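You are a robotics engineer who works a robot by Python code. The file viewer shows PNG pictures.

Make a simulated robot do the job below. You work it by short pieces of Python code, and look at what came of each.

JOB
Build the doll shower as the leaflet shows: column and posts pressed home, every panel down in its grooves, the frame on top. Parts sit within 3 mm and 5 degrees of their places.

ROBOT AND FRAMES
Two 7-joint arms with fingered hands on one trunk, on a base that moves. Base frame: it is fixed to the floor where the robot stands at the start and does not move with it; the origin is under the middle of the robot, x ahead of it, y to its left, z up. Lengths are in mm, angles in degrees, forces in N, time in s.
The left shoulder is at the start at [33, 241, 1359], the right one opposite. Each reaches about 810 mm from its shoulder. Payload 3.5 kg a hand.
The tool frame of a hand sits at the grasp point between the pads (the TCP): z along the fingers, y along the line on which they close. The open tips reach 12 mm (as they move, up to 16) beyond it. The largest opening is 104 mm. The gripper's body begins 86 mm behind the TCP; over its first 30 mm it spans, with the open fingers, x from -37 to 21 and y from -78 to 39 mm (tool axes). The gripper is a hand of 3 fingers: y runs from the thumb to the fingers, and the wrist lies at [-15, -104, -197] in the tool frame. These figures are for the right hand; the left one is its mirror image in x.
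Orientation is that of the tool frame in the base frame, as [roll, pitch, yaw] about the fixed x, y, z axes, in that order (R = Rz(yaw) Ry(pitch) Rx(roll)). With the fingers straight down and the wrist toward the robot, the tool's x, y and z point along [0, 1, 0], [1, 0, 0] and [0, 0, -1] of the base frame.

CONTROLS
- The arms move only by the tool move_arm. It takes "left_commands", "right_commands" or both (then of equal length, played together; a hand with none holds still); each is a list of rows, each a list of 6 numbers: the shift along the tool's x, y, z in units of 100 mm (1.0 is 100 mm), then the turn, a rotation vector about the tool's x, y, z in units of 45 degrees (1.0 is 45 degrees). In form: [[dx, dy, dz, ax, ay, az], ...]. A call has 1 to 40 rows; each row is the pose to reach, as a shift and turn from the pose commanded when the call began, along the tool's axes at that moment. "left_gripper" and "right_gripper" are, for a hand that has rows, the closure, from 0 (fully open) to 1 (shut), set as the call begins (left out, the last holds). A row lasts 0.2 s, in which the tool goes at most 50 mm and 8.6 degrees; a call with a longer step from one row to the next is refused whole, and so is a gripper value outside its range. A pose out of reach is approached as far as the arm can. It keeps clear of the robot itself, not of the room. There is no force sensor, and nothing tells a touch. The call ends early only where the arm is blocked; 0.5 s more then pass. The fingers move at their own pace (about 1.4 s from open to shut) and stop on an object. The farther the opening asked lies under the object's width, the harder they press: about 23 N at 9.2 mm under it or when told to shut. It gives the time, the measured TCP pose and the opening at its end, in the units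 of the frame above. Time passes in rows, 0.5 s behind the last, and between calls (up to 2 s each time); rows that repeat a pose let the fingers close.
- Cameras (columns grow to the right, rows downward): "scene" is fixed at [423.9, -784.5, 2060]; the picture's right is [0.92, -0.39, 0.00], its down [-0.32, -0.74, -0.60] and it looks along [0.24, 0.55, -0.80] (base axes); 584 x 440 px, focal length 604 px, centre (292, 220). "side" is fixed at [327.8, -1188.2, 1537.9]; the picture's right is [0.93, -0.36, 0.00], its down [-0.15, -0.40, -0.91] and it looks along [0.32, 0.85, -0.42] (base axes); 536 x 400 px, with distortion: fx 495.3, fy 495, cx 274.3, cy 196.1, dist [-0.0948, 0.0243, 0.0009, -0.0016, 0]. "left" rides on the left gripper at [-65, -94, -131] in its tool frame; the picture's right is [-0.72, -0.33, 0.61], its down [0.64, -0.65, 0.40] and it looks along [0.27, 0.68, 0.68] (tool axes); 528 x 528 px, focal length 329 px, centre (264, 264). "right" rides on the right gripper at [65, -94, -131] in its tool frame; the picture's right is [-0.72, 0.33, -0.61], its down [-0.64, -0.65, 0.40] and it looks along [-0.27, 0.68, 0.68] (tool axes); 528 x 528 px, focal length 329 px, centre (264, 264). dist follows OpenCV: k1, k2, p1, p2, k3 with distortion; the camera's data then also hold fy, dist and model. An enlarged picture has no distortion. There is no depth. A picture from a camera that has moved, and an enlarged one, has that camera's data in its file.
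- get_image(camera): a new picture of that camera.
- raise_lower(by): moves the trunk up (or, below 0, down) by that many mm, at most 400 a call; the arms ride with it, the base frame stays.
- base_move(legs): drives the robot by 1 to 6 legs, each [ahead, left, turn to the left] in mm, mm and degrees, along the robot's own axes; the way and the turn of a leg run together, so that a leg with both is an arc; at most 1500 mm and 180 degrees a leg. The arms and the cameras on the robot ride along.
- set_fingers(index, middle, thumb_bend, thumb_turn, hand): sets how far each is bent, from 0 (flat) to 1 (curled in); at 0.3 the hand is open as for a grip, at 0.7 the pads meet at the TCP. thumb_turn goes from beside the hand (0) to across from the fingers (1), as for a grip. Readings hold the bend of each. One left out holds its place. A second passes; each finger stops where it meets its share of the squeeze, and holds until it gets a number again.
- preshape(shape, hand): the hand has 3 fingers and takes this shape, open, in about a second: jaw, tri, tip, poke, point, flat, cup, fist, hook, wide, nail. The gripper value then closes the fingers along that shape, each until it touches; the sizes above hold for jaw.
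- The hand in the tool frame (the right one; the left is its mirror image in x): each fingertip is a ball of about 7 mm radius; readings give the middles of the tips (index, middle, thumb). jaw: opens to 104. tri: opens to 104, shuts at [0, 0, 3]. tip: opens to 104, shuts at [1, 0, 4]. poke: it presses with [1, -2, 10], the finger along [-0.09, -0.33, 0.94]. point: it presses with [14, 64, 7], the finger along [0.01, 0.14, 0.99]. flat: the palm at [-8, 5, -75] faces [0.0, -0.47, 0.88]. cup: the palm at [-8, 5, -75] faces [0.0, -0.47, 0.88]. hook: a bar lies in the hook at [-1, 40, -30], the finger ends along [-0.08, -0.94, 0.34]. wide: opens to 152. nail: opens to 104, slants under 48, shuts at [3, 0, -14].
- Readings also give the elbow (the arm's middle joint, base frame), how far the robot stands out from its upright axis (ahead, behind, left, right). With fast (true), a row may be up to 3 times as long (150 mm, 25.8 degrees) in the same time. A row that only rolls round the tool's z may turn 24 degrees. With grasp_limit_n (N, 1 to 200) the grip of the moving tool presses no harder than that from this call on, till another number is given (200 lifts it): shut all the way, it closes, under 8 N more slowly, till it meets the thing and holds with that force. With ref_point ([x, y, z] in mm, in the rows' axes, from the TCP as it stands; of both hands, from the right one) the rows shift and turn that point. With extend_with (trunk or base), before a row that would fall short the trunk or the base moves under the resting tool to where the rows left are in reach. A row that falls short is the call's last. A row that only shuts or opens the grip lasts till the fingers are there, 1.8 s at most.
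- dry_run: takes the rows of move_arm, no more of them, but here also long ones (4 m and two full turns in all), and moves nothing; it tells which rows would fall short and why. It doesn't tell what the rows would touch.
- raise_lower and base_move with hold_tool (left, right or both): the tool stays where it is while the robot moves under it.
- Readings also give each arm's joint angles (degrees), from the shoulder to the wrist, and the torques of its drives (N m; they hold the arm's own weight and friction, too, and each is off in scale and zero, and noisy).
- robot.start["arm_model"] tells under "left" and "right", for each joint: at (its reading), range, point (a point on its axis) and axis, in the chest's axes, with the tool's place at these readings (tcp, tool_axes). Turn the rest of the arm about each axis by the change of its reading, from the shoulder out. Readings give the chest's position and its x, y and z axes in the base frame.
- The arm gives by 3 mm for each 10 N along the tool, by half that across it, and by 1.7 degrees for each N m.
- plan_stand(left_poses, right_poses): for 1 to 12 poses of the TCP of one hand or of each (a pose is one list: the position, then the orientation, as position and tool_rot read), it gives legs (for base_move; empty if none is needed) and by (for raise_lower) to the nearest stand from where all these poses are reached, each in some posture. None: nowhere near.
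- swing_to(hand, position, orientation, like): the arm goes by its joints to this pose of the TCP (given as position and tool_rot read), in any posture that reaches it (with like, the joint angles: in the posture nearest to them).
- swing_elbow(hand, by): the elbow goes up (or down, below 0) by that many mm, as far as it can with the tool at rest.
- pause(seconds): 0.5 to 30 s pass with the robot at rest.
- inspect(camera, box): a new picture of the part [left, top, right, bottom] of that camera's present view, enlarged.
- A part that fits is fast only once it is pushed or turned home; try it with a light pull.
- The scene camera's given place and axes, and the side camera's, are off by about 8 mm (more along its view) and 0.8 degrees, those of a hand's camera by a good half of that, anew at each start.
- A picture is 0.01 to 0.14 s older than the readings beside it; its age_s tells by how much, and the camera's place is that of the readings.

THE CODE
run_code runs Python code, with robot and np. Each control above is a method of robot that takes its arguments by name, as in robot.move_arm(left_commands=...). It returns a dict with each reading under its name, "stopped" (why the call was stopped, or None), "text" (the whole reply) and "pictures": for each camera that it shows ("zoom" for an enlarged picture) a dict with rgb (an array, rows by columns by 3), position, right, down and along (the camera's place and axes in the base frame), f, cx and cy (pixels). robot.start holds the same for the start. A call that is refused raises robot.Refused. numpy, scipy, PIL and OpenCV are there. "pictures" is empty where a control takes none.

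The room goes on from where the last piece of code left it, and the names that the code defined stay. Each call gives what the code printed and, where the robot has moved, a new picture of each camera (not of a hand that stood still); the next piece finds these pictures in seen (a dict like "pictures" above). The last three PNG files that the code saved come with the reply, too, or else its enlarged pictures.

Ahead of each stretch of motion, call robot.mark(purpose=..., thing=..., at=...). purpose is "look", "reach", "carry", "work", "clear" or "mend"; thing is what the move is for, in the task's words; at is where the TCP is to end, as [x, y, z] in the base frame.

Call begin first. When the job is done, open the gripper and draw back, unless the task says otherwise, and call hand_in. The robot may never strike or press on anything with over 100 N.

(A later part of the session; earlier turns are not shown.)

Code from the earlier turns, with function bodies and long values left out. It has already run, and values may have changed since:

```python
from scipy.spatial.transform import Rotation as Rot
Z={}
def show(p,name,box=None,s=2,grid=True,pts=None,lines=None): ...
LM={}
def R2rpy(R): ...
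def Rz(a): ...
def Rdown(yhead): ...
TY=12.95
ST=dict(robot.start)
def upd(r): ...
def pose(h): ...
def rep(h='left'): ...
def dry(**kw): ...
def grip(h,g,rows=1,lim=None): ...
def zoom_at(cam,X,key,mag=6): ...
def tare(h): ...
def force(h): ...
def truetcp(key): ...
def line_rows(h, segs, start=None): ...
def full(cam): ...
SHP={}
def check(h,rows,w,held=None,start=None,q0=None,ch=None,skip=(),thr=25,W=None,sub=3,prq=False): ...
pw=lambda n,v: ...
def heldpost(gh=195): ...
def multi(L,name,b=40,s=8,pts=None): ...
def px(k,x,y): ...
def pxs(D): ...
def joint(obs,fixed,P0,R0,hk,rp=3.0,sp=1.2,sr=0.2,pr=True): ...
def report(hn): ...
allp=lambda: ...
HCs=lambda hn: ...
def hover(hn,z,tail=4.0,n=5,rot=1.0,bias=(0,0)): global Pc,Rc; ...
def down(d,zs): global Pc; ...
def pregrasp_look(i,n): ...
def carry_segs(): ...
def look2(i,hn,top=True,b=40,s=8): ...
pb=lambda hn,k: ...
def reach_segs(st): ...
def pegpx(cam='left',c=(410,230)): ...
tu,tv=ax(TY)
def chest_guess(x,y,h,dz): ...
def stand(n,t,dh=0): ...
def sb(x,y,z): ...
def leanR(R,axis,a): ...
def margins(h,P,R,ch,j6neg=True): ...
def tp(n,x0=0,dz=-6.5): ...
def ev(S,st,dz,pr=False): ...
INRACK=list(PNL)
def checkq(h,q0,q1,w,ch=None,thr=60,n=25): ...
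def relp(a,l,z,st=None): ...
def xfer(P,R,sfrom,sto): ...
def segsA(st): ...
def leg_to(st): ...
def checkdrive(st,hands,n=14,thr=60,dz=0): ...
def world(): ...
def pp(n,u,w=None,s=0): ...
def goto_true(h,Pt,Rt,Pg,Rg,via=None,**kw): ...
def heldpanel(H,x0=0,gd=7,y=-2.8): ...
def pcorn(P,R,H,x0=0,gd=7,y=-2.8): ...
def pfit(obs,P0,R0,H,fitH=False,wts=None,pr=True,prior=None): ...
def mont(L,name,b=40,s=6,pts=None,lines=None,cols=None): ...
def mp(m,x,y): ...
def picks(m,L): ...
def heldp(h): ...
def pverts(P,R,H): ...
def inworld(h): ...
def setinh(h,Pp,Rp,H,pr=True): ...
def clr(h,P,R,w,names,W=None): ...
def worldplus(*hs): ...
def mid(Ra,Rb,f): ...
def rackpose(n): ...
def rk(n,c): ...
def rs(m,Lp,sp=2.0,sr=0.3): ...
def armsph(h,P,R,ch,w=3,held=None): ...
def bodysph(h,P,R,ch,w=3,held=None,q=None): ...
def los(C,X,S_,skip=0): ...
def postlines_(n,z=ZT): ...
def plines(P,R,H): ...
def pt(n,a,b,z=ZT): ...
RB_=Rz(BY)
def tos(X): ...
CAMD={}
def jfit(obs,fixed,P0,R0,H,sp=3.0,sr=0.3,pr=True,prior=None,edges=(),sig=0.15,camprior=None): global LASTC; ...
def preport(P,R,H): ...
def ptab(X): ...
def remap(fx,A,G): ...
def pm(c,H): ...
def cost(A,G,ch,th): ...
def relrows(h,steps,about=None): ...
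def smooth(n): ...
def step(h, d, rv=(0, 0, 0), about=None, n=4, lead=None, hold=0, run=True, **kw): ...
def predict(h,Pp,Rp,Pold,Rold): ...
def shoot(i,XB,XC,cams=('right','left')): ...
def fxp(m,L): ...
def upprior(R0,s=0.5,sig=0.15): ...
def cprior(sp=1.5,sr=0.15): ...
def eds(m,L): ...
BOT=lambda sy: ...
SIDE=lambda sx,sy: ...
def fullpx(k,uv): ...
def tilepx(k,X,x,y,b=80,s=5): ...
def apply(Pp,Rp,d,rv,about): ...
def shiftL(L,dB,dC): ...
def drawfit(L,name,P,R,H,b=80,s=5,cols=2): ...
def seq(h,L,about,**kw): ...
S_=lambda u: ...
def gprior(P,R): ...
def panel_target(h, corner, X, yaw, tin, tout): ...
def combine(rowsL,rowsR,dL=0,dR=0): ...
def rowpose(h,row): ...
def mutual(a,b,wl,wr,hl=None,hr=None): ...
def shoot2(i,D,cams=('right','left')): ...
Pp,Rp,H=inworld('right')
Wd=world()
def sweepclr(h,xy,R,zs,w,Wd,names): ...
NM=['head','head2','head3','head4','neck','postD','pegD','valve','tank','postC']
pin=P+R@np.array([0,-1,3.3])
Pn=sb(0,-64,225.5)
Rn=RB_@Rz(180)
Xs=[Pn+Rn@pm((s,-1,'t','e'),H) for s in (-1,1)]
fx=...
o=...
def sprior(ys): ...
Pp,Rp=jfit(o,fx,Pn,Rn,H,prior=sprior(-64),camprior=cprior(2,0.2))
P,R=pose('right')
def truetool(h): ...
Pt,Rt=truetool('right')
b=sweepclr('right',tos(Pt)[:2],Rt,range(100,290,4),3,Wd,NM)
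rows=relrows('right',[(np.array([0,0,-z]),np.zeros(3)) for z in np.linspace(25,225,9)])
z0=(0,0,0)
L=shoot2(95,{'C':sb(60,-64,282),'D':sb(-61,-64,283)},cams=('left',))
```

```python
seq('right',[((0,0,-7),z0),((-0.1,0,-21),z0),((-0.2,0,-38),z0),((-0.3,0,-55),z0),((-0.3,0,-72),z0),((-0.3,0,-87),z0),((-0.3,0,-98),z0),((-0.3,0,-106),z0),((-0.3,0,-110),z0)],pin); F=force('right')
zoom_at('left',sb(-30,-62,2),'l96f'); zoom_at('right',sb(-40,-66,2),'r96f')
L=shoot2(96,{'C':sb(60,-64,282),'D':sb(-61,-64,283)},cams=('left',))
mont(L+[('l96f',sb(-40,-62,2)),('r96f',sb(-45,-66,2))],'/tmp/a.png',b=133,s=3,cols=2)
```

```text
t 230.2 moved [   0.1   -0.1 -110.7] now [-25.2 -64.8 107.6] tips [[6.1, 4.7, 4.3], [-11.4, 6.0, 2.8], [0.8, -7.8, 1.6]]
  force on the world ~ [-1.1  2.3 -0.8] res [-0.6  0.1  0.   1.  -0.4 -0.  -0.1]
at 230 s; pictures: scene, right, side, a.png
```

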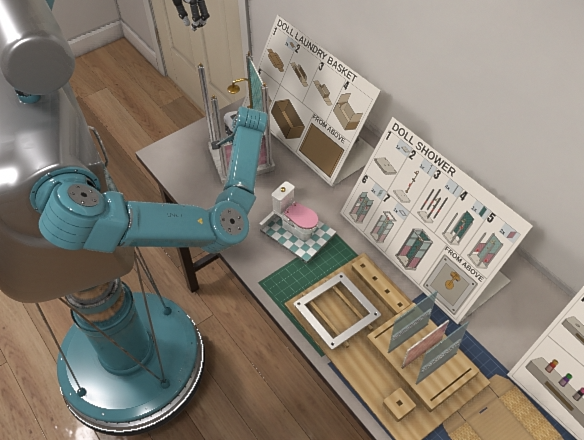

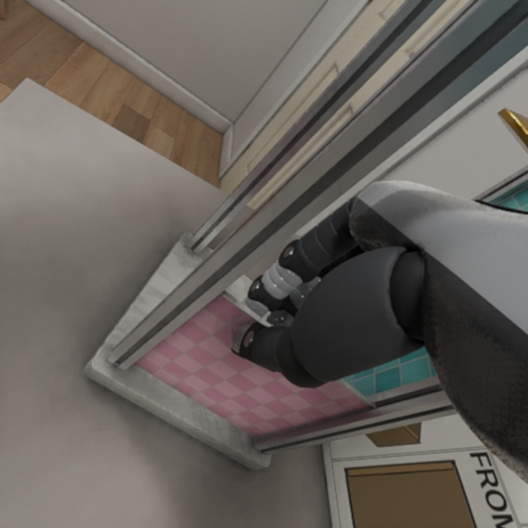

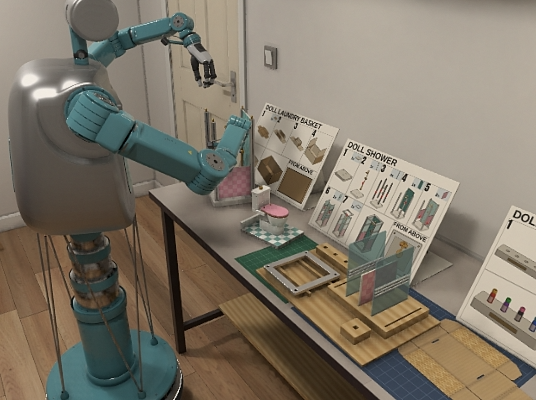

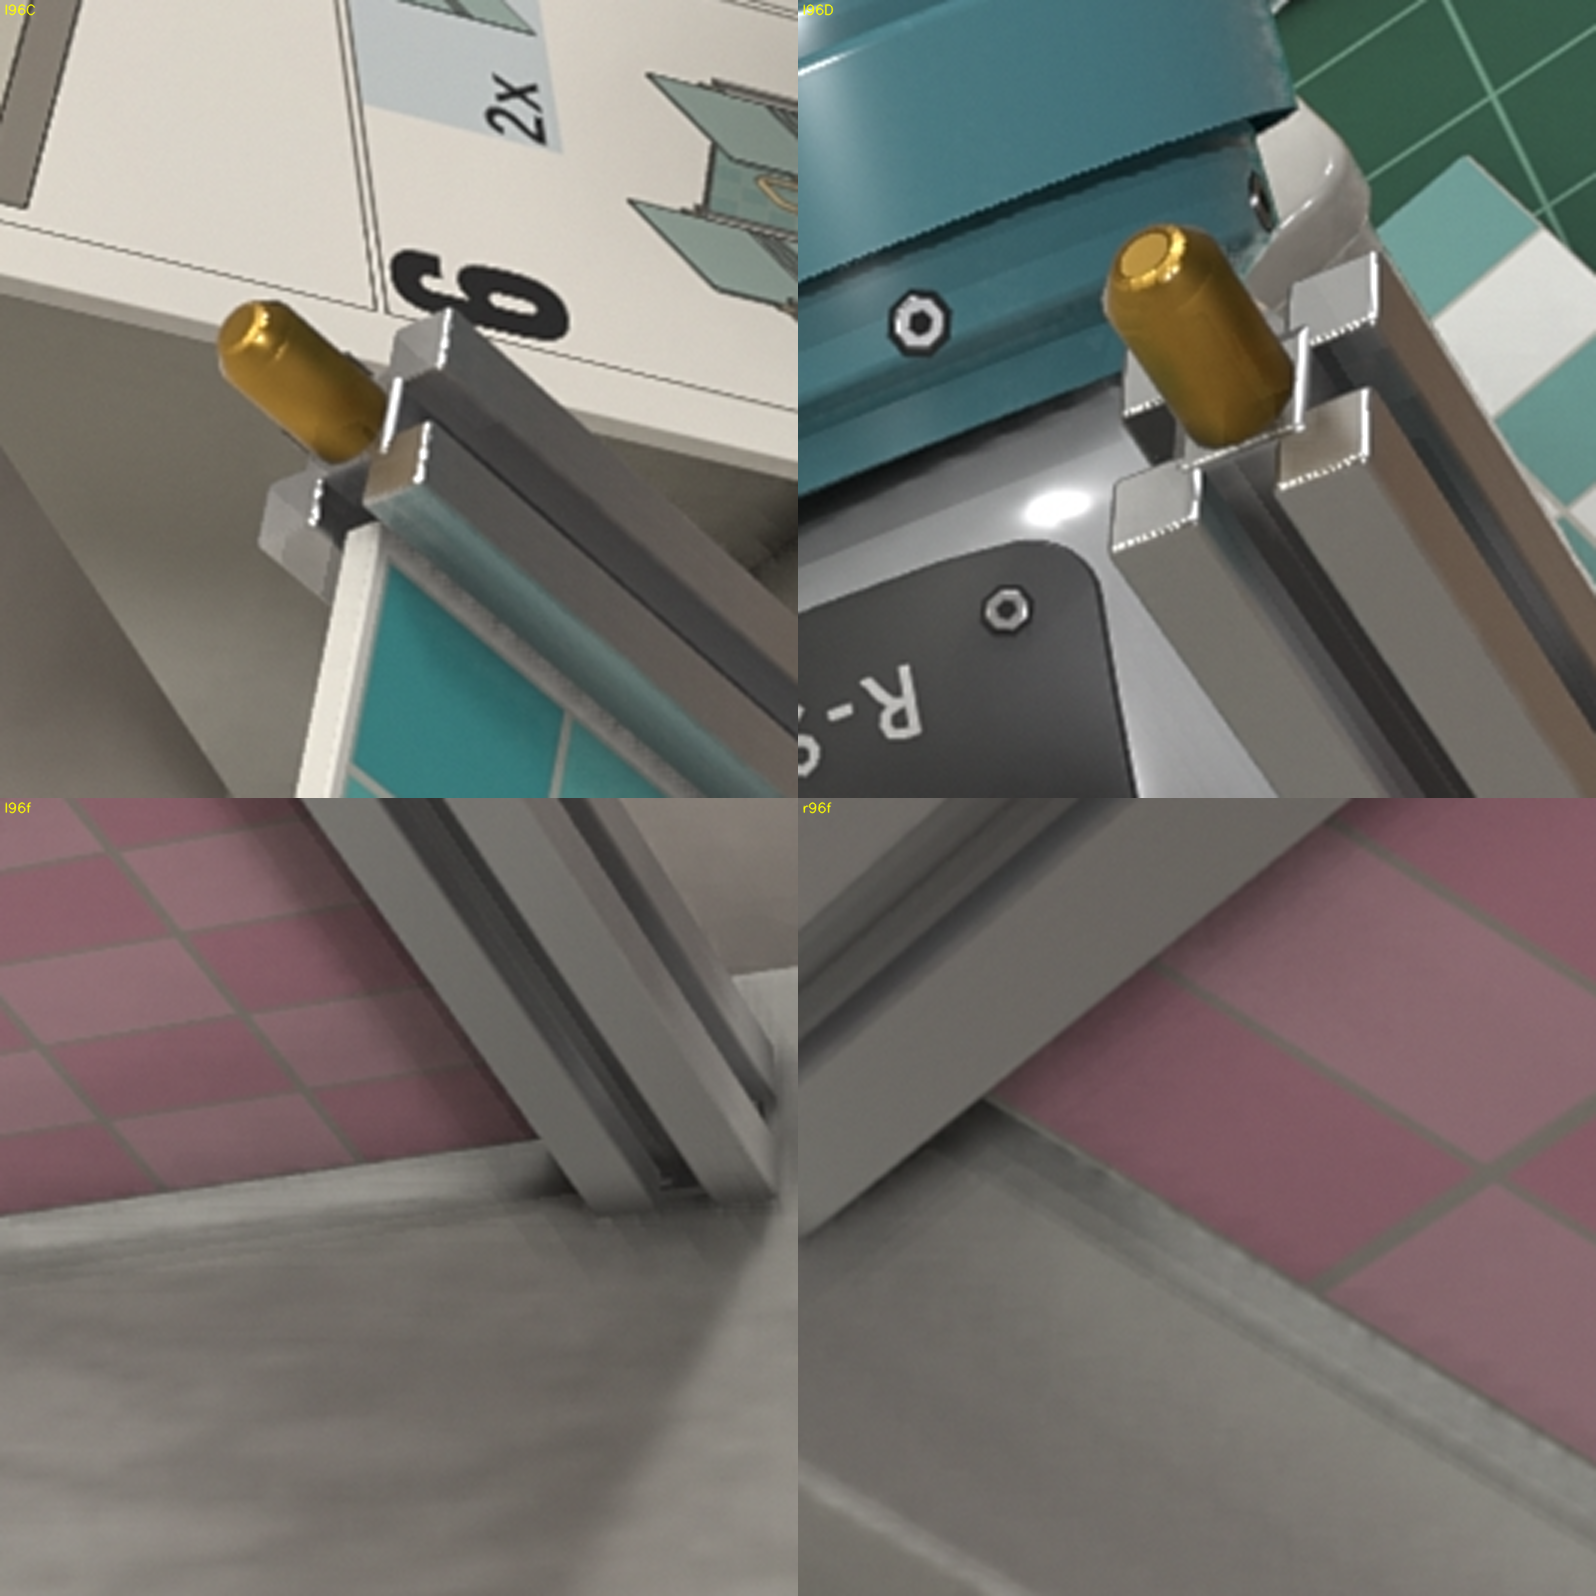

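```python
tare('right')
robot.mark(purpose='work',thing='first pink side panel',at=[float(v) for v in np.round(sb(-27,-64,101))])
seq('right',[((0,0,-2.6),z0),((0,0,-5.2),z0),((0,0,-6.6),z0)],pin); F=force('right')
zoom_at('left',sb(-30,-62,2),'l97f'); zoom_at('right',sb(-40,-66,2),'r97f'); zoom_at('right',sb(50,-66,2),'r97g'); zoom_at('left',sb(62,40,2),'l97g')
mont([('l97f',sb(-40,-62,2)),('r97f',sb(-45,-66,2)),('r97g',sb(50,-66,2)),('l97g',sb(62,40,2))],'/tmp/a.png',b=133,s=3,cols=2)
```

```text
t 231.2 moved [-2.4  0.9 -5.6] now [-27.5 -64.  102. ] tips [[6.1, 4.7, 4.3], [-11.4, 6.0, 2.8], [0.8, -7.8, 1.6]]
  force on the world ~ [ 0.9  1.  -0.8] res [ 0.4 -0.7  0.3 -0.8  0.2 -0.1 -0.1]
at 231 s; pictures: scene, right, side, a.png
```

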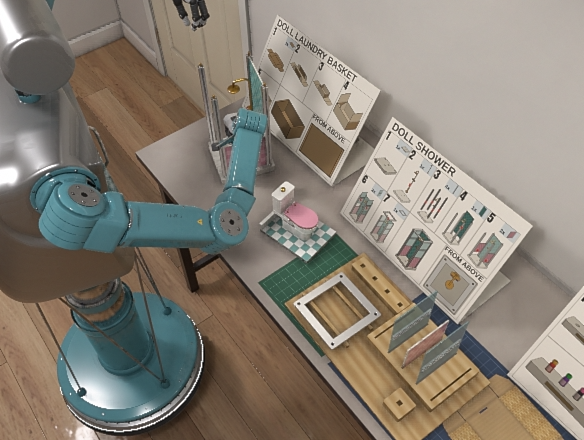

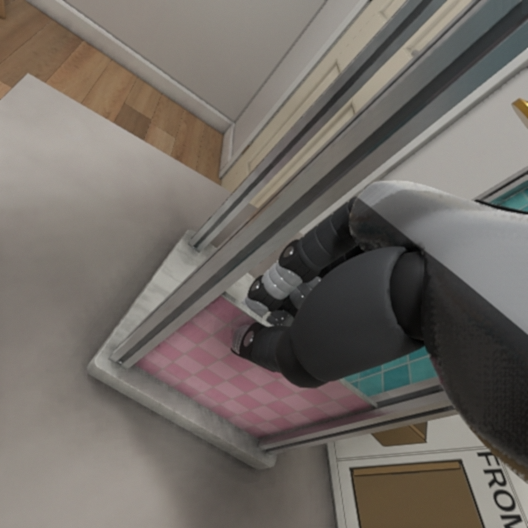

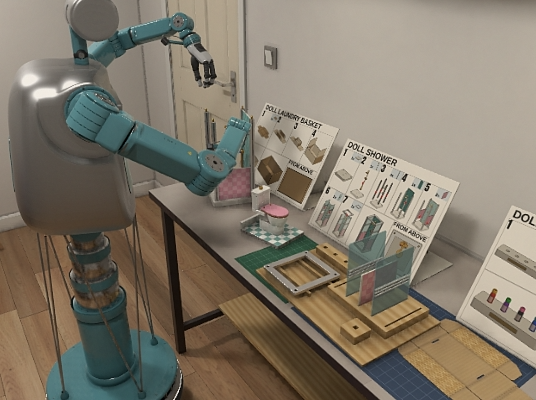

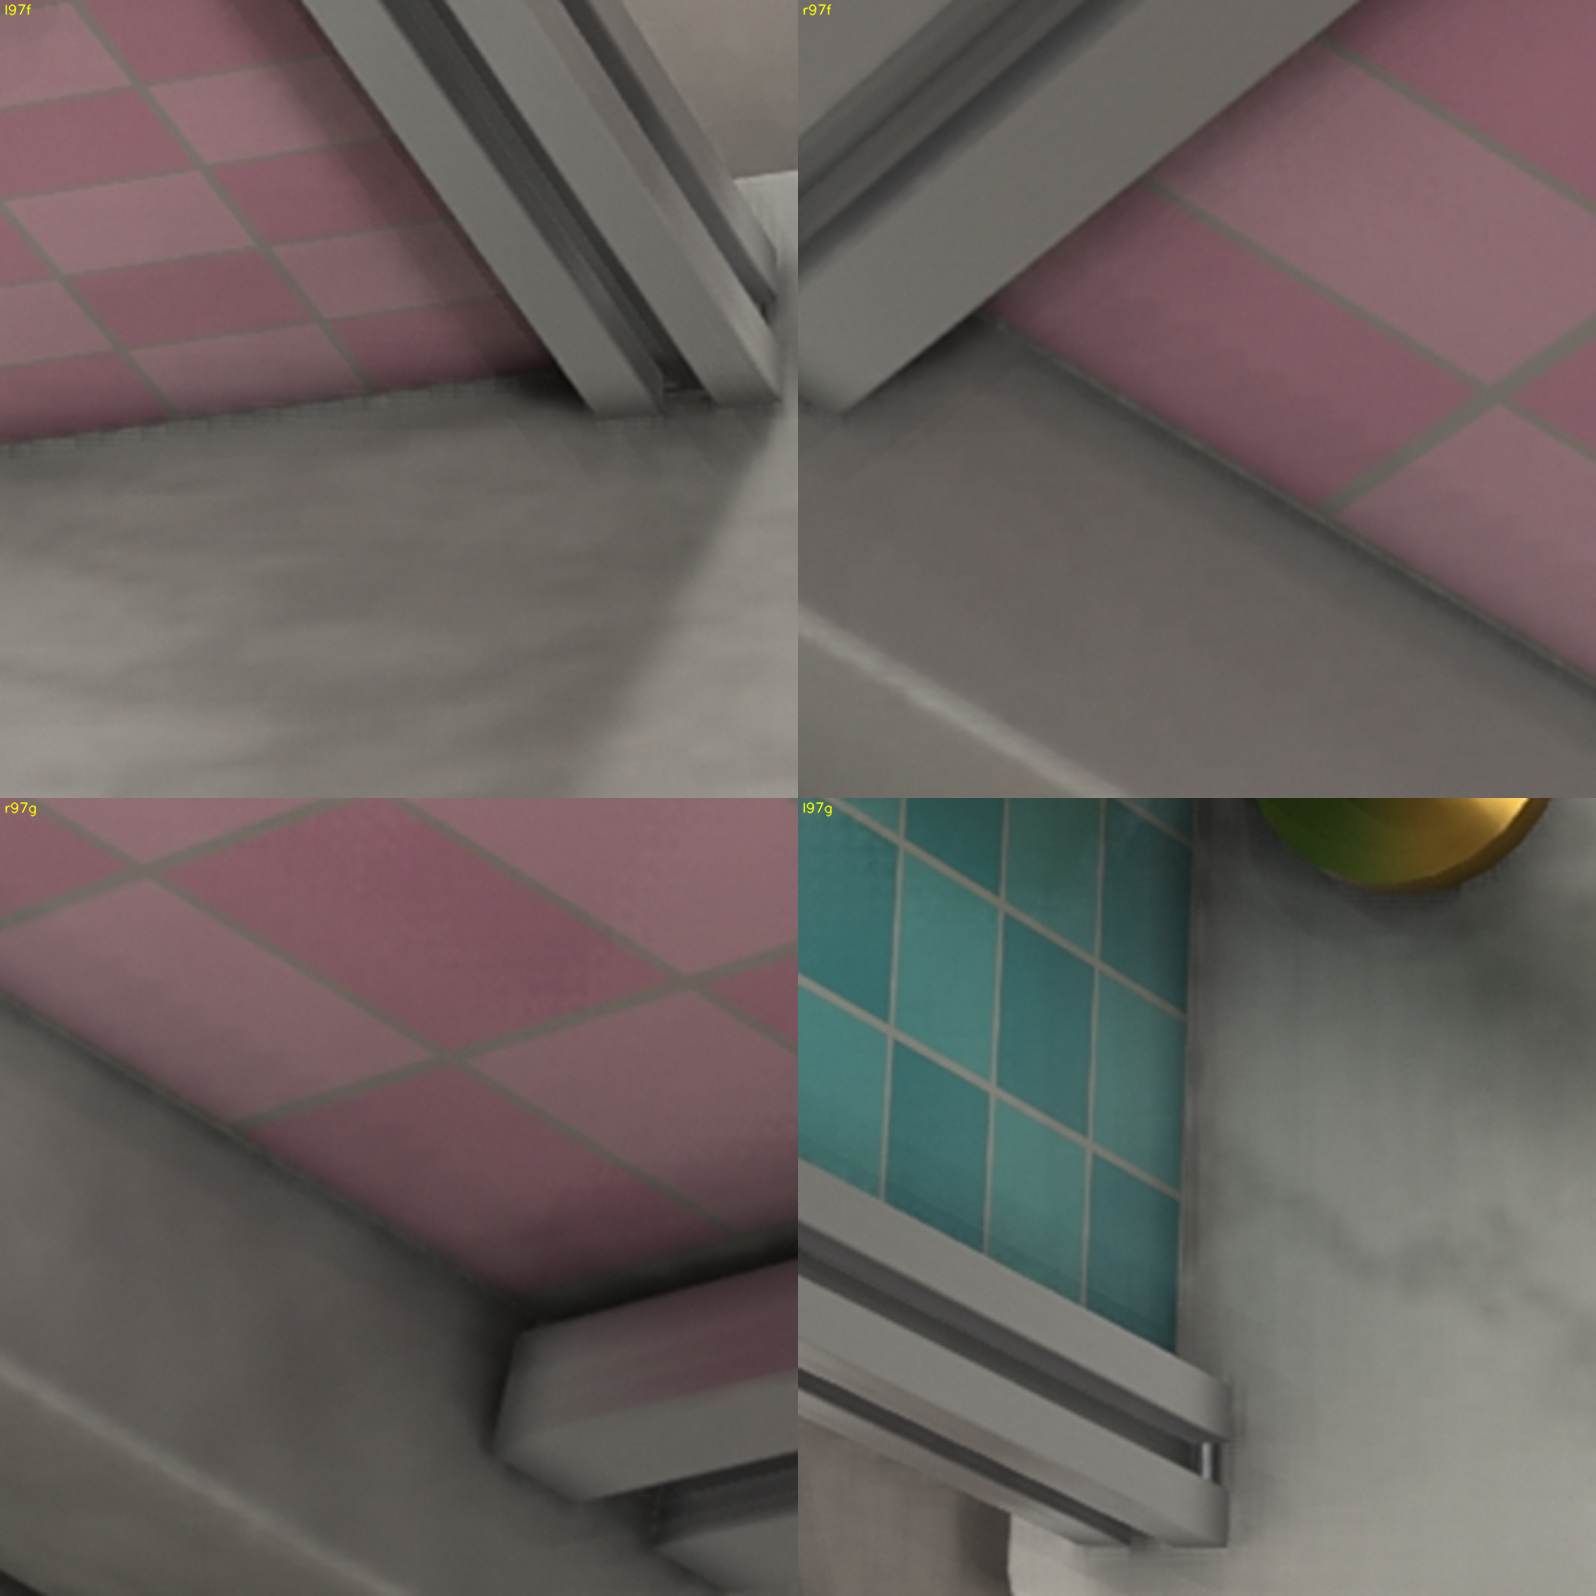

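```python
SHP['pinkR']=((0,-64,54.6),0,109.2)
TS2=stand(290,-560)
cur=ST['robot x, y, heading']
Rg2=Rdown(TY+90-4); Pg2=tp('glass2',0,-8.5)
Ph,Rh=xfer(Pg2+[0,0,62],Rg2,TS2,cur); print(tos(Ph),R2rpy(RB_.T@Rh))
P0,R0=pose('right')
up=RB_@np.array([0,-1.5,27.])
wps=[(P0+up,R0),(P0+RB_@np.array([0,-45,36.]),R0),(P0+RB_@np.array([2,-100,55.]),mid(R0,Rh,0.3)),(Ph,Rh)]
rows=line_rows('right',[(wps[:1],dict(v=15)),(wps[1:],dict(v=30,blend=15))]); print(len(rows))
Wd=world()
check('right',rows,11,None,W=Wd,thr=40,prq=True); dry(right=rows)
```

```text
[   3.36 -218.53  209.11] [-180.     0.  -179.6]
12
    3 [714. 316. 926.] [ 61.   8. -62.  81.  70. -63. -24.] el [ 572.  -43. 1067.] err 0.0
    6 [711. 268. 941.] [ 61.  17. -59.  89.  73. -66. -24.] el [ 568.  -86. 1068.] err 0.0
    9 [719. 196. 977.] [ 64.  26. -56.  96.  79. -74. -26.] el [ 568. -134. 1091.] err 0.0
    12 [ 735.  161. 1009.] [ 68.  28. -54.  94.  84. -79. -29.] el [ 575. -147. 1114.] err 0.0
check 12 rows: pinkR/finger 1@2, pinkR/thumb 8@1, postD/finger 11@5, postD/palm 11@1, postD/egg 22@1, postD/thumb 23@1, head2/palm 28@3, head/palm 32@3, valve/finger 33@1, head2/finger 33@4, head/finger 35@3, pegD/palm 40@4 | q end [ 68.  28. -54.  94.  84. -79. -29.] err 0.0
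dry: every row is in reach
right fingertips at the last pose, as now bent (base frame): [[729.0, 167.0, 1004.0], [747.0, 167.0, 1005.0], [734.0, 153.0, 1006.0]]
at 231 s; pictures: scene, side
```

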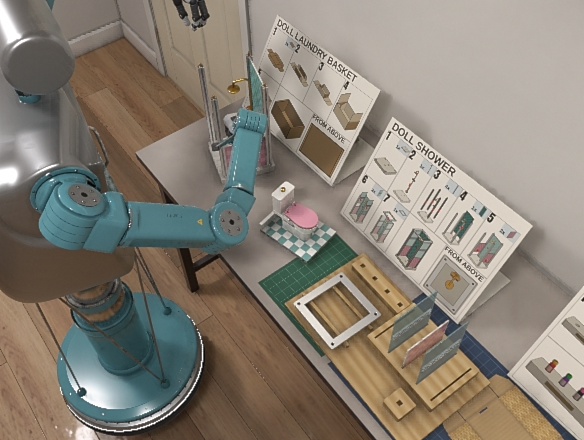

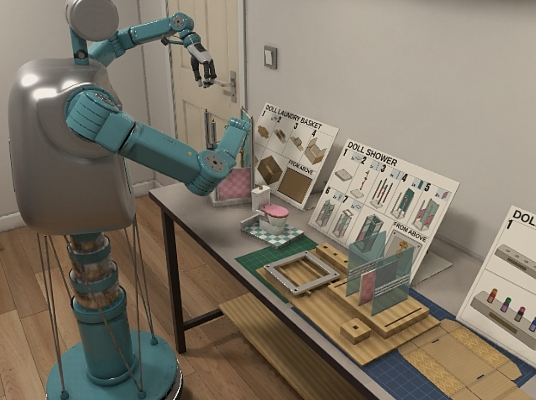

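```python
robot.mark(purpose='clear',thing='first pink side panel',at=[float(v) for v in np.round(Ph)])
grip('right',0.88); print(ST['right_gripper_width'],ST['right_fingertips']); assert ST['right_gripper_width']>8
P0,R0=pose('right')
wps=[(P0+[0,0,28],R0),(P0+RB_@np.array([1,-45,38.]),R0),(P0+RB_@np.array([3,-100,56.]),mid(R0,Rh,0.3)),(Ph,Rh)]
rows=line_rows('right',[(wps[:1],dict(v=15)),(wps[1:],dict(v=30,blend=15))]); print(len(rows))
r=robot.move_arm(right_commands=rows); upd(r); rep('right')
checkdrive(TS2,{'left':(12,None),'right':(12,None)}); print(leg_to(TS2))
```

```text
14.3 [[6.3, 13.2, 3.7], [-11.0, 12.3, 3.2], [0.3, -13.5, 2.2]]
12
t 235.5 right [735.1, 159.5, 1008.7] [179.9, -0.2, 176.6] w 14.4 
  q [68.2, 29.1, -53.9, 94.4, 84.1, -79.1, -29.1] tq [12.66, 0.84, 5.28, 2.7, 0.33, 0.46, 0.03] elbow [576.6, -149.5, 1118.6] 
  tips [[6.3, 13.2, 3.7], [-10.7, 12.9, 4.4], [0.3, -13.5, 2.2]] base [246.8, 201.2, 2.9] chest [283.6, 202.3, 1230.9] [0.1074, 0.0057, 0.9942]
drive [  72.7 -687.5   12.2] {('left', 'pegA'): (59, 1), ('right', 'glass1'): (42, 11), ('right', 'glass2'): (42, 13)}
[72.69995263397435, -687.5346619808274, 12.179133974961132]
at 235 s; pictures: scene, right, side
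```

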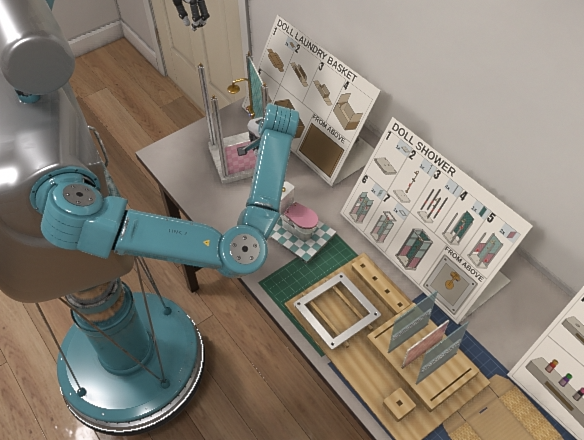

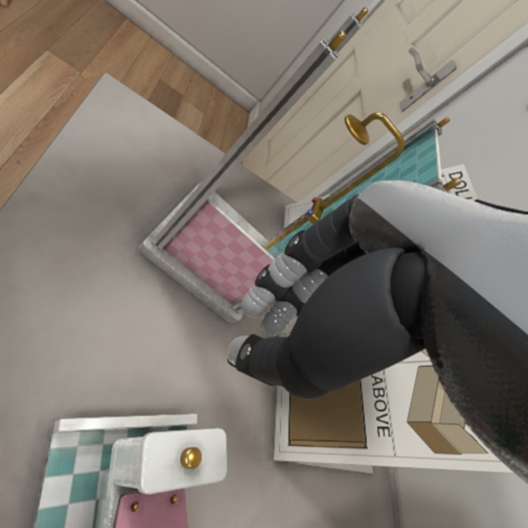

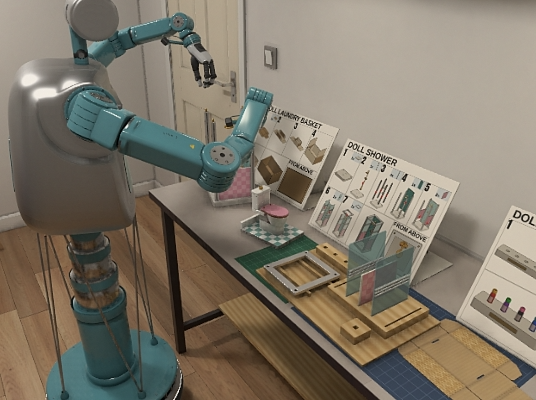

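```python
robot.mark(purpose='reach',thing='glass side panel',at=[float(v) for v in np.round(Pg2)])
r=robot.base_move(legs=[[float(v) for v in leg_to(TS2)]]); upd(r); rep('right'); rep('left'); print(Pg2+[0,0,62])
Z['r98']=full('right')
L=[];pts=[]
for n,sx in [('glass2',-1),('glass2',1),('glass1',-1),('pink2',-1),('pink2',1)]:
    S_,R_,h_=rackpose(n); X=S_+R_@pm((sx,-1,'t','e'),h_); k='r98'+n[0]+n[-1]+('F' if sx<0 else 'B'); zoom_at('right',X,k); L.append((k,X)); pts+=list(pverts(S_,R_,h_))
for j,nm in enumerate(['fFL','fFR','fBL']): X=LM[nm]; zoom_at('right',X,'r98f%d'%j); L.append(('r98f%d'%j,X)); pts.append(X)
mont(L,'/tmp/a.png',b=75,s=3,pts=pts,cols=4)
```

```text
t 239.4 right [915.1, -429.4, 1010.2] [180.0, -0.1, -171.3] w 14.4 
  q [68.2, 29.0, -53.9, 94.2, 84.1, -79.1, -29.1] tq [12.6, 1.33, 5.16, 2.72, 0.26, 0.39, -0.01] elbow [825.8, -763.9, 1116.4] 
  tips [[6.3, 13.2, 3.7], [-10.7, 12.9, 4.4], [0.3, -13.5, 2.2]] base [430.9, -490.0, 14.9] chest [466.0, -481.1, 1231.8] [0.1035, 0.0288, 0.9942]
t 239.4 left [800.5, -92.6, 1159.9] [179.9, -0.4, 43.4] w 10.7 
  q [121.2, 68.1, -97.3, 100.5, 119.4, -71.1, -29.1] tq [9.18, -3.48, 6.96, -0.97, 0.55, 0.58, 0.0] elbow [475.8, 50.8, 1287.1] 
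  tips [[-5.8, 12.7, 3.9], [11.1, 11.7, 4.6], [0.3, -14.1, 3.4]] base [430.9, -490.0, 14.9] chest [466.0, -481.1, 1231.8] [0.1035, 0.0288, 0.9942]
[ 910.93 -401.18 1009.46]
at 239 s; pictures: scene, right, left, side, a.png
```

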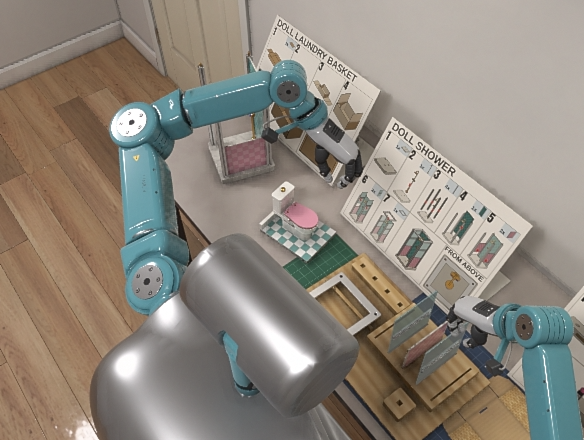

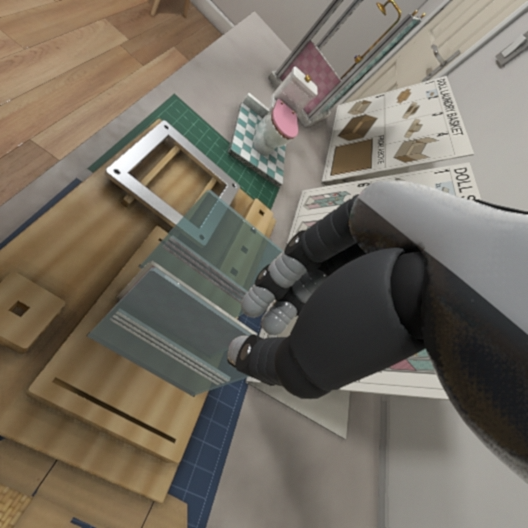

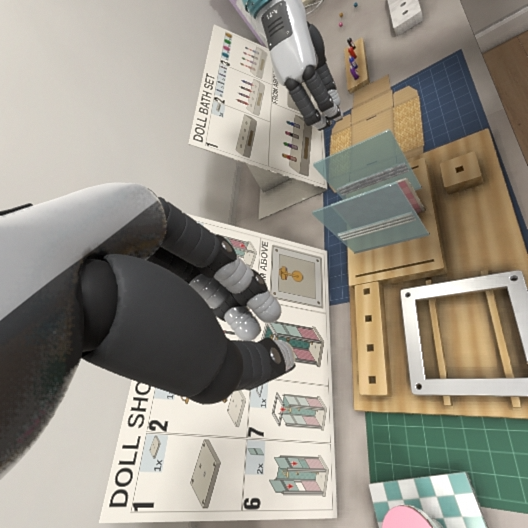

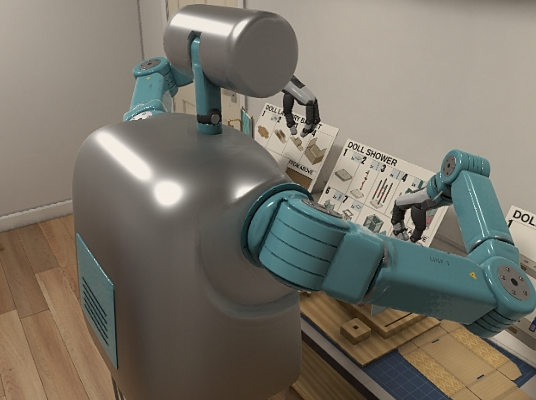

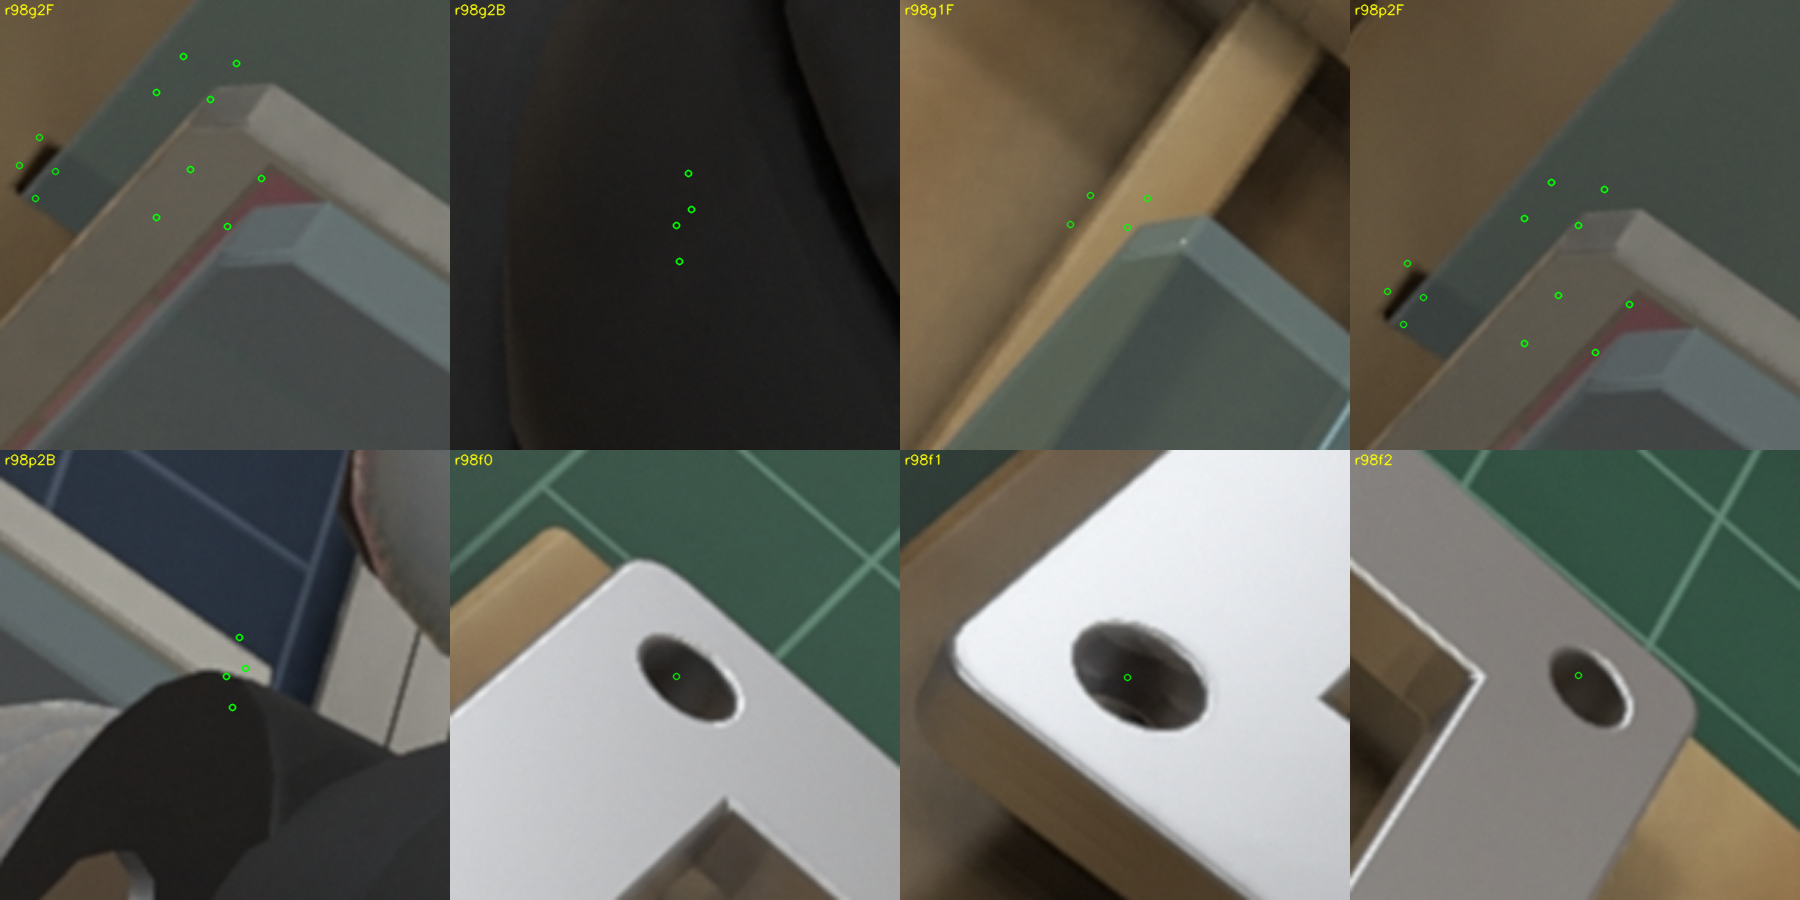

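```python
Lp=[(rk('glass2',(-1,1,'t','s')),255,203),(rk('glass2',(-1,1,'t','e')),331,203),(rk('glass2',(-1,-1,'t','s')),214,265),(rk('glass2',(-1,-1,'t','e')),292,262),
(rk('pink2',(-1,1,'t','s')),218,87),(rk('pink2',(-1,1,'t','e')),274,84),(rk('pink2',(-1,-1,'t','s')),190,128),(rk('pink2',(-1,-1,'t','e')),246,127),
(rk('glass1',(-1,1,'t','s')),1143,222),(rk('glass1',(-1,1,'t','e')),1208,214),(rk('glass1',(-1,-1,'t','s')),1120,260),(rk('glass1',(-1,-1,'t','e')),1185,250),(rk('pink2',(1,1,'t','e')),272,667),
(LM['fFL'],690,679),(LM['fFR'],1141,676),(LM['fBL'],1591,688)]
obs=rs('a',Lp)
Pt,Rt=truetcp('r98g2F'); P,R=pose('right'); dP=Pt-P; dR=Rt@R.T; print(dP,np.degrees(Rot.from_matrix(dR).as_rotvec()))
Pg=tp('glass2',0,-8.5)+tv*0.5; Rg=Rg2
print(clr('right',Pg,Rg,22,['glass1','pink2','glass2']))
rows=line_rows('right',[([(Pg-dP+[0,0,30],dR.T@Rg),(Pg-dP,dR.T@Rg)],dict(v=16,blend=8))]); print(len(rows))
check('right',rows,22,None,thr=30)
```

```text
resect [-4.23 -1.63  1.08  0.01  0.4  -0.27] [-0.05  0.12 -0.22  0.47  0.21 -0.38 -0.02  0.09  0.11 -0.28 -0.01  0.23  0.19 -0.5   0.09 -0.09  0.   -0.12 -0.33  0.43  0.14 -0.56 -0.17  0.09  0.02  0.31
  0.07 -0.12  0.02  0.3  -0.09 -0.02]
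[-2.69  2.21 -2.76] [ 0.57 -0.36  0.06]
{'glass1': (43.7, 'finger'), 'pink2': (43.6, 'finger'), 'glass2': (7.8, 'finger')}
7
check 7 rows: glass2/finger 5@6, glass2/thumb 15@7 | q end [ 64.  25. -58.  89.  79. -74. -32.] err 0.0
at 239 s; pictures: none, as the robot has not moved
```

```python
robot.mark(purpose='reach',thing='glass side panel',at=[float(v) for v in np.round(Pg)])
r=robot.move_arm(right_commands=rows,right_gripper=0.79); upd(r); err=pose('right')[0]-(Pg-dP); print(err)
Z['r99']=full('right')
if np.linalg.norm(err)<3.2: grip('right',1.0,lim=10)
rep('right'); show(Z['r99'],'/tmp/a.png',s=2)
```

```text
[ 1.1   0.1  -1.22]
t 242.5 right [914.6, -402.9, 949.1] [-179.7, -0.4, -171.3] w 0.6 
  q [63.8, 24.4, -57.5, 88.4, 78.9, -73.6, -32.5] tq [12.17, 1.17, 5.71, 3.34, 0.42, 0.41, -0.01] elbow [814.0, -743.3, 1090.4] 
  tips [[5.3, 4.7, 3.9], [-11.1, 5.6, 4.4], [-0.2, -9.7, 3.3]] base [431.1, -490.4, 14.9] chest [466.4, -482.6, 1233.0] [0.1039, 0.028, 0.9942]
at 243 s; pictures: scene, right, side, a.png
```

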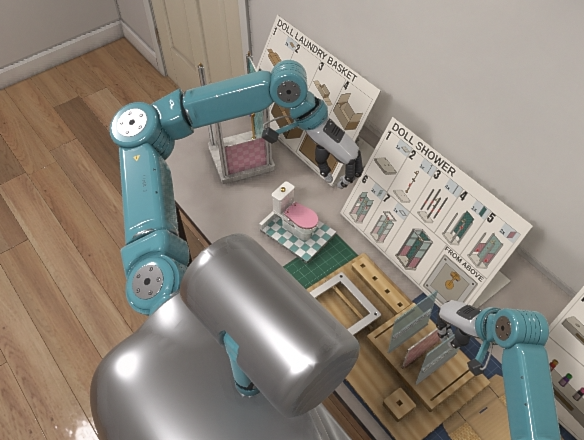

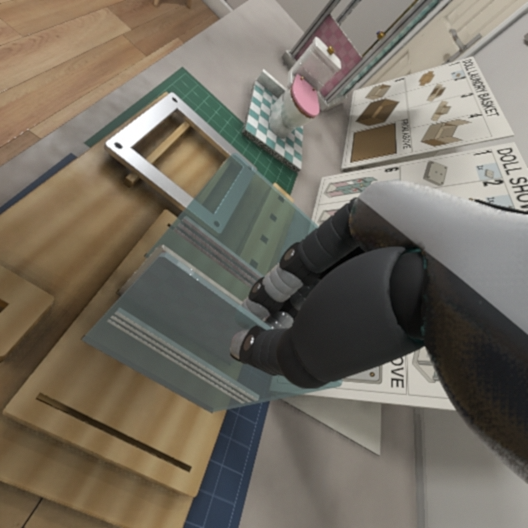

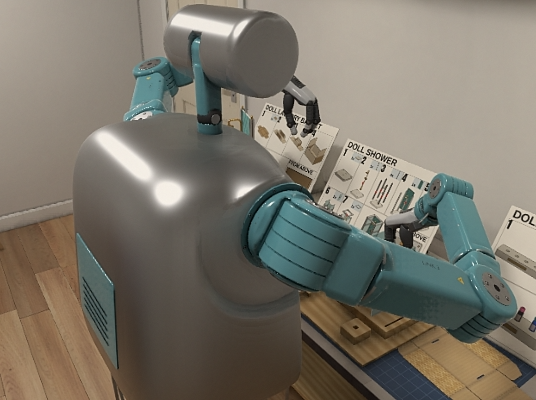

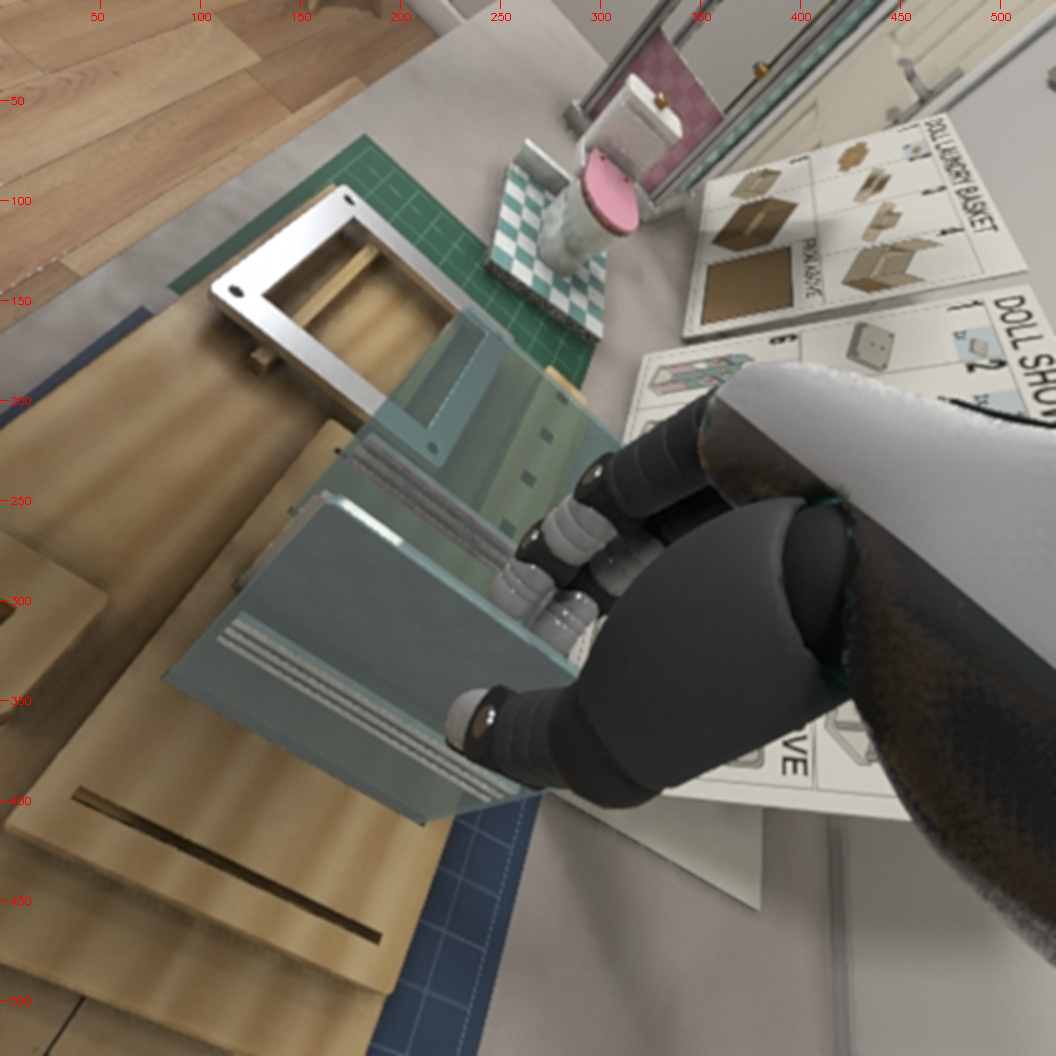

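```python
INRACK.remove('glass2')
P0,R0=pose('right'); PL0,RL0=pose('left')
S_,R_,h_=rackpose('glass2'); setinh('right',S_-R_[:,2]*21-dP,R_@Rz(180),167.)
for lean in (4,8,10):
    RgL=leanR(Rdown(TY-90+4),tu,lean); PgL=tp('pink2',-28,-8.5)-tv*1.5
    print(lean,np.round(RgL[:,2]@tv,2),[clr('left',PgL,RgL,w,['glass1','pink2']) for w in (3,18)])
RgL=leanR(Rdown(TY-90+4),tu,8); PvL=PgL-RgL[:,2]*34-tv*2
W1,RW1=np.array([925,-570,1090.]),Rdown(TY+80)
rowsR=line_rows('right',[([(P0+[0,0,27]-tv*3,R0)],dict(v=9)),([(P0+[0,0,70]-tv*25,R0),(W1,RW1)],dict(v=32,blend=20))]); print(len(rowsR))
rowsL=line_rows('left',[([(np.array([850,-260,1110.]),mid(RL0,RgL,0.6)),(PgL-RgL[:,2]*130,RgL),(PvL,RgL)],dict(v=40,blend=35))]); print(len(rowsL))
a,b=combine(rowsL,rowsR,5,0)
check('left',a,18,None,thr=40,prq=True); check('right',b,3,heldp('right'),thr=40,skip=('tray',)); mutual(a,b,18,3,None,heldp('right')); dry(left=a,right=b)
```

```text
in tool: bottom [ -0.48  -5.22 157.36] top [ 1.11 -0.38 -9.56] rot [1.68 0.48 4.24]
4 0.07 [{'glass1': (4.8, 'thumb'), 'pink2': (-1.1, 'finger')}, {'glass1': (2.6, 'thumb'), 'pink2': (5.8, 'finger')}]
8 0.14 [{'glass1': (8.7, 'thumb'), 'pink2': (-1.5, 'finger')}, {'glass1': (6.5, 'thumb'), 'pink2': (5.4, 'finger')}]
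10 0.17 [{'glass1': (10.7, 'thumb'), 'pink2': (-1.7, 'finger')}, {'glass1': (8.5, 'thumb'), 'pink2': (5.2, 'finger')}]
14
14
    3 [ 802.  -93. 1161.] [121.  68. -97. 100. 120. -71. -30.] el [ 476.   48. 1286.] err 0.0
    6 [ 804. -101. 1159.] [121.  67. -97. 101. 119. -70. -29.] el [ 480.   47. 1287.] err 0.0
    9 [ 830. -190. 1131.] [118.  55. -99. 104. 117. -64. -25.] el [ 541.   25. 1299.] err 0.0
    12 [ 857. -289. 1088.] [ 113.   38. -100.  101.  113.  -58.  -22.] el [ 619.  -25. 1300.] err 0.0
    15 [ 875. -370. 1020.] [ 106.   22. -103.   93.  109.  -52.  -22.] el [ 678.  -87. 1273.] err 0.0
    18 [ 877. -376.  932.] [  97.   19. -108.   88.  103.  -45.  -25.] el [ 689. -101. 1226.] err 0.0
    19 [ 877. -375.  924.] [  96.   18. -108.   88.  103.  -44.  -26.] el [ 689. -101. 1221.] err 0.0
check 19 rows: glass1/thumb 18@19, pink2/thumb 20@19, pink2/finger 20@19, glass1/egg 24@19 | q end [  96.   18. -108.   88.  103.  -44.  -26.] err 0.0
check 19 rows: table/held 7@1 | q end [ 69.  50. -42. 104.  98. -88. -29.] err 0.0
gap between arms [293, 291, 289, 286, 285, 276, 253, 224, 205, 192, 182, 173, 160, 137, 116, 115, 131, 142, 143]
dry: every row is in reach
left fingertips at the last pose, as now bent (base frame): [[874.0, -389.0, 917.0], [890.0, -384.0, 917.0], [872.0, -362.0, 922.0]]
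right fingertips at the last pose, as now bent (base frame): [[918.0, -566.0, 1086.0], [935.0, -564.0, 1086.0], [925.0, -580.0, 1087.0]]
at 243 s; pictures: scene, side
```

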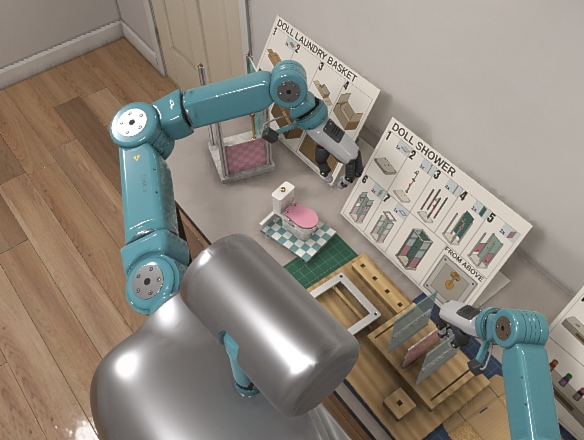

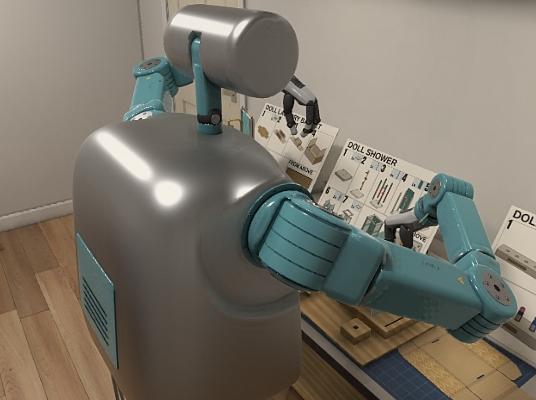

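```python
robot.mark(purpose='reach',thing='second pink side panel (glass panel lifted aside by the right hand)',at=[float(v) for v in np.round(PgL)])
r=robot.move_arm(left_commands=a,right_commands=b,left_gripper=0.83); upd(r); rep('left'); rep('right')
Z['l100']=full('left'); Z['r100']=full('right')
L=[];pts=[]
for n,sx in [('pink2',-1),('pink2',1),('glass1',-1),('glass1',1)]:
    S_,R_,h_=rackpose(n); X=S_+R_@pm((sx,1,'t','e'),h_); k='l100'+n[0]+n[-1]+('F' if sx<0 else 'B'); zoom_at('left',X,k); L.append((k,X)); pts+=list(pverts(S_,R_,h_))
for n,sx in [('pink2',-1),('glass1',-1),('glass2',-1),('green',-1)]:
    S_,R_,h_=rackpose(n); X=S_+R_@np.array([sx*60,0,0]); k='l100s'+n; zoom_at('left',X,k); L.append((k,X)); pts+=[X]
mont(L,'/tmp/a.png',b=75,s=3,pts=pts,cols=4)
```

```text
t 246.8 left [877.6, -377.6, 921.7] [-172.0, -0.2, 17.1] w 16.4 
  q [95.4, 18.2, -107.9, 87.3, 102.8, -44.8, -25.9] tq [13.75, -0.4, 7.12, -0.25, 0.28, 0.39, 0.02] elbow [689.7, -102.5, 1222.5] 
  tips [[-6.3, 15.5, 4.7], [10.3, 15.3, 2.9], [-0.2, -17.3, 2.1]] base [431.1, -490.4, 14.9] chest [465.4, -482.9, 1232.4] [0.1028, 0.0277, 0.9943]
t 246.8 right [926.5, -571.1, 1090.1] [-179.8, 0.0, -176.7] w 0.6 
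  q [69.3, 49.5, -41.7, 103.4, 97.9, -88.1, -29.8] tq [10.94, 3.82, 5.3, 2.0, 0.44, 0.5, -0.02] elbow [795.7, -868.4, 1156.6] 
  tips [[5.9, 6.4, 2.7], [-11.1, 5.6, 4.4], [0.0, -7.4, 2.9]] base [431.1, -490.4, 14.9] chest [465.4, -482.9, 1232.4] [0.1028, 0.0277, 0.9943]
at 247 s; pictures: scene, right, left, side, a.png
```

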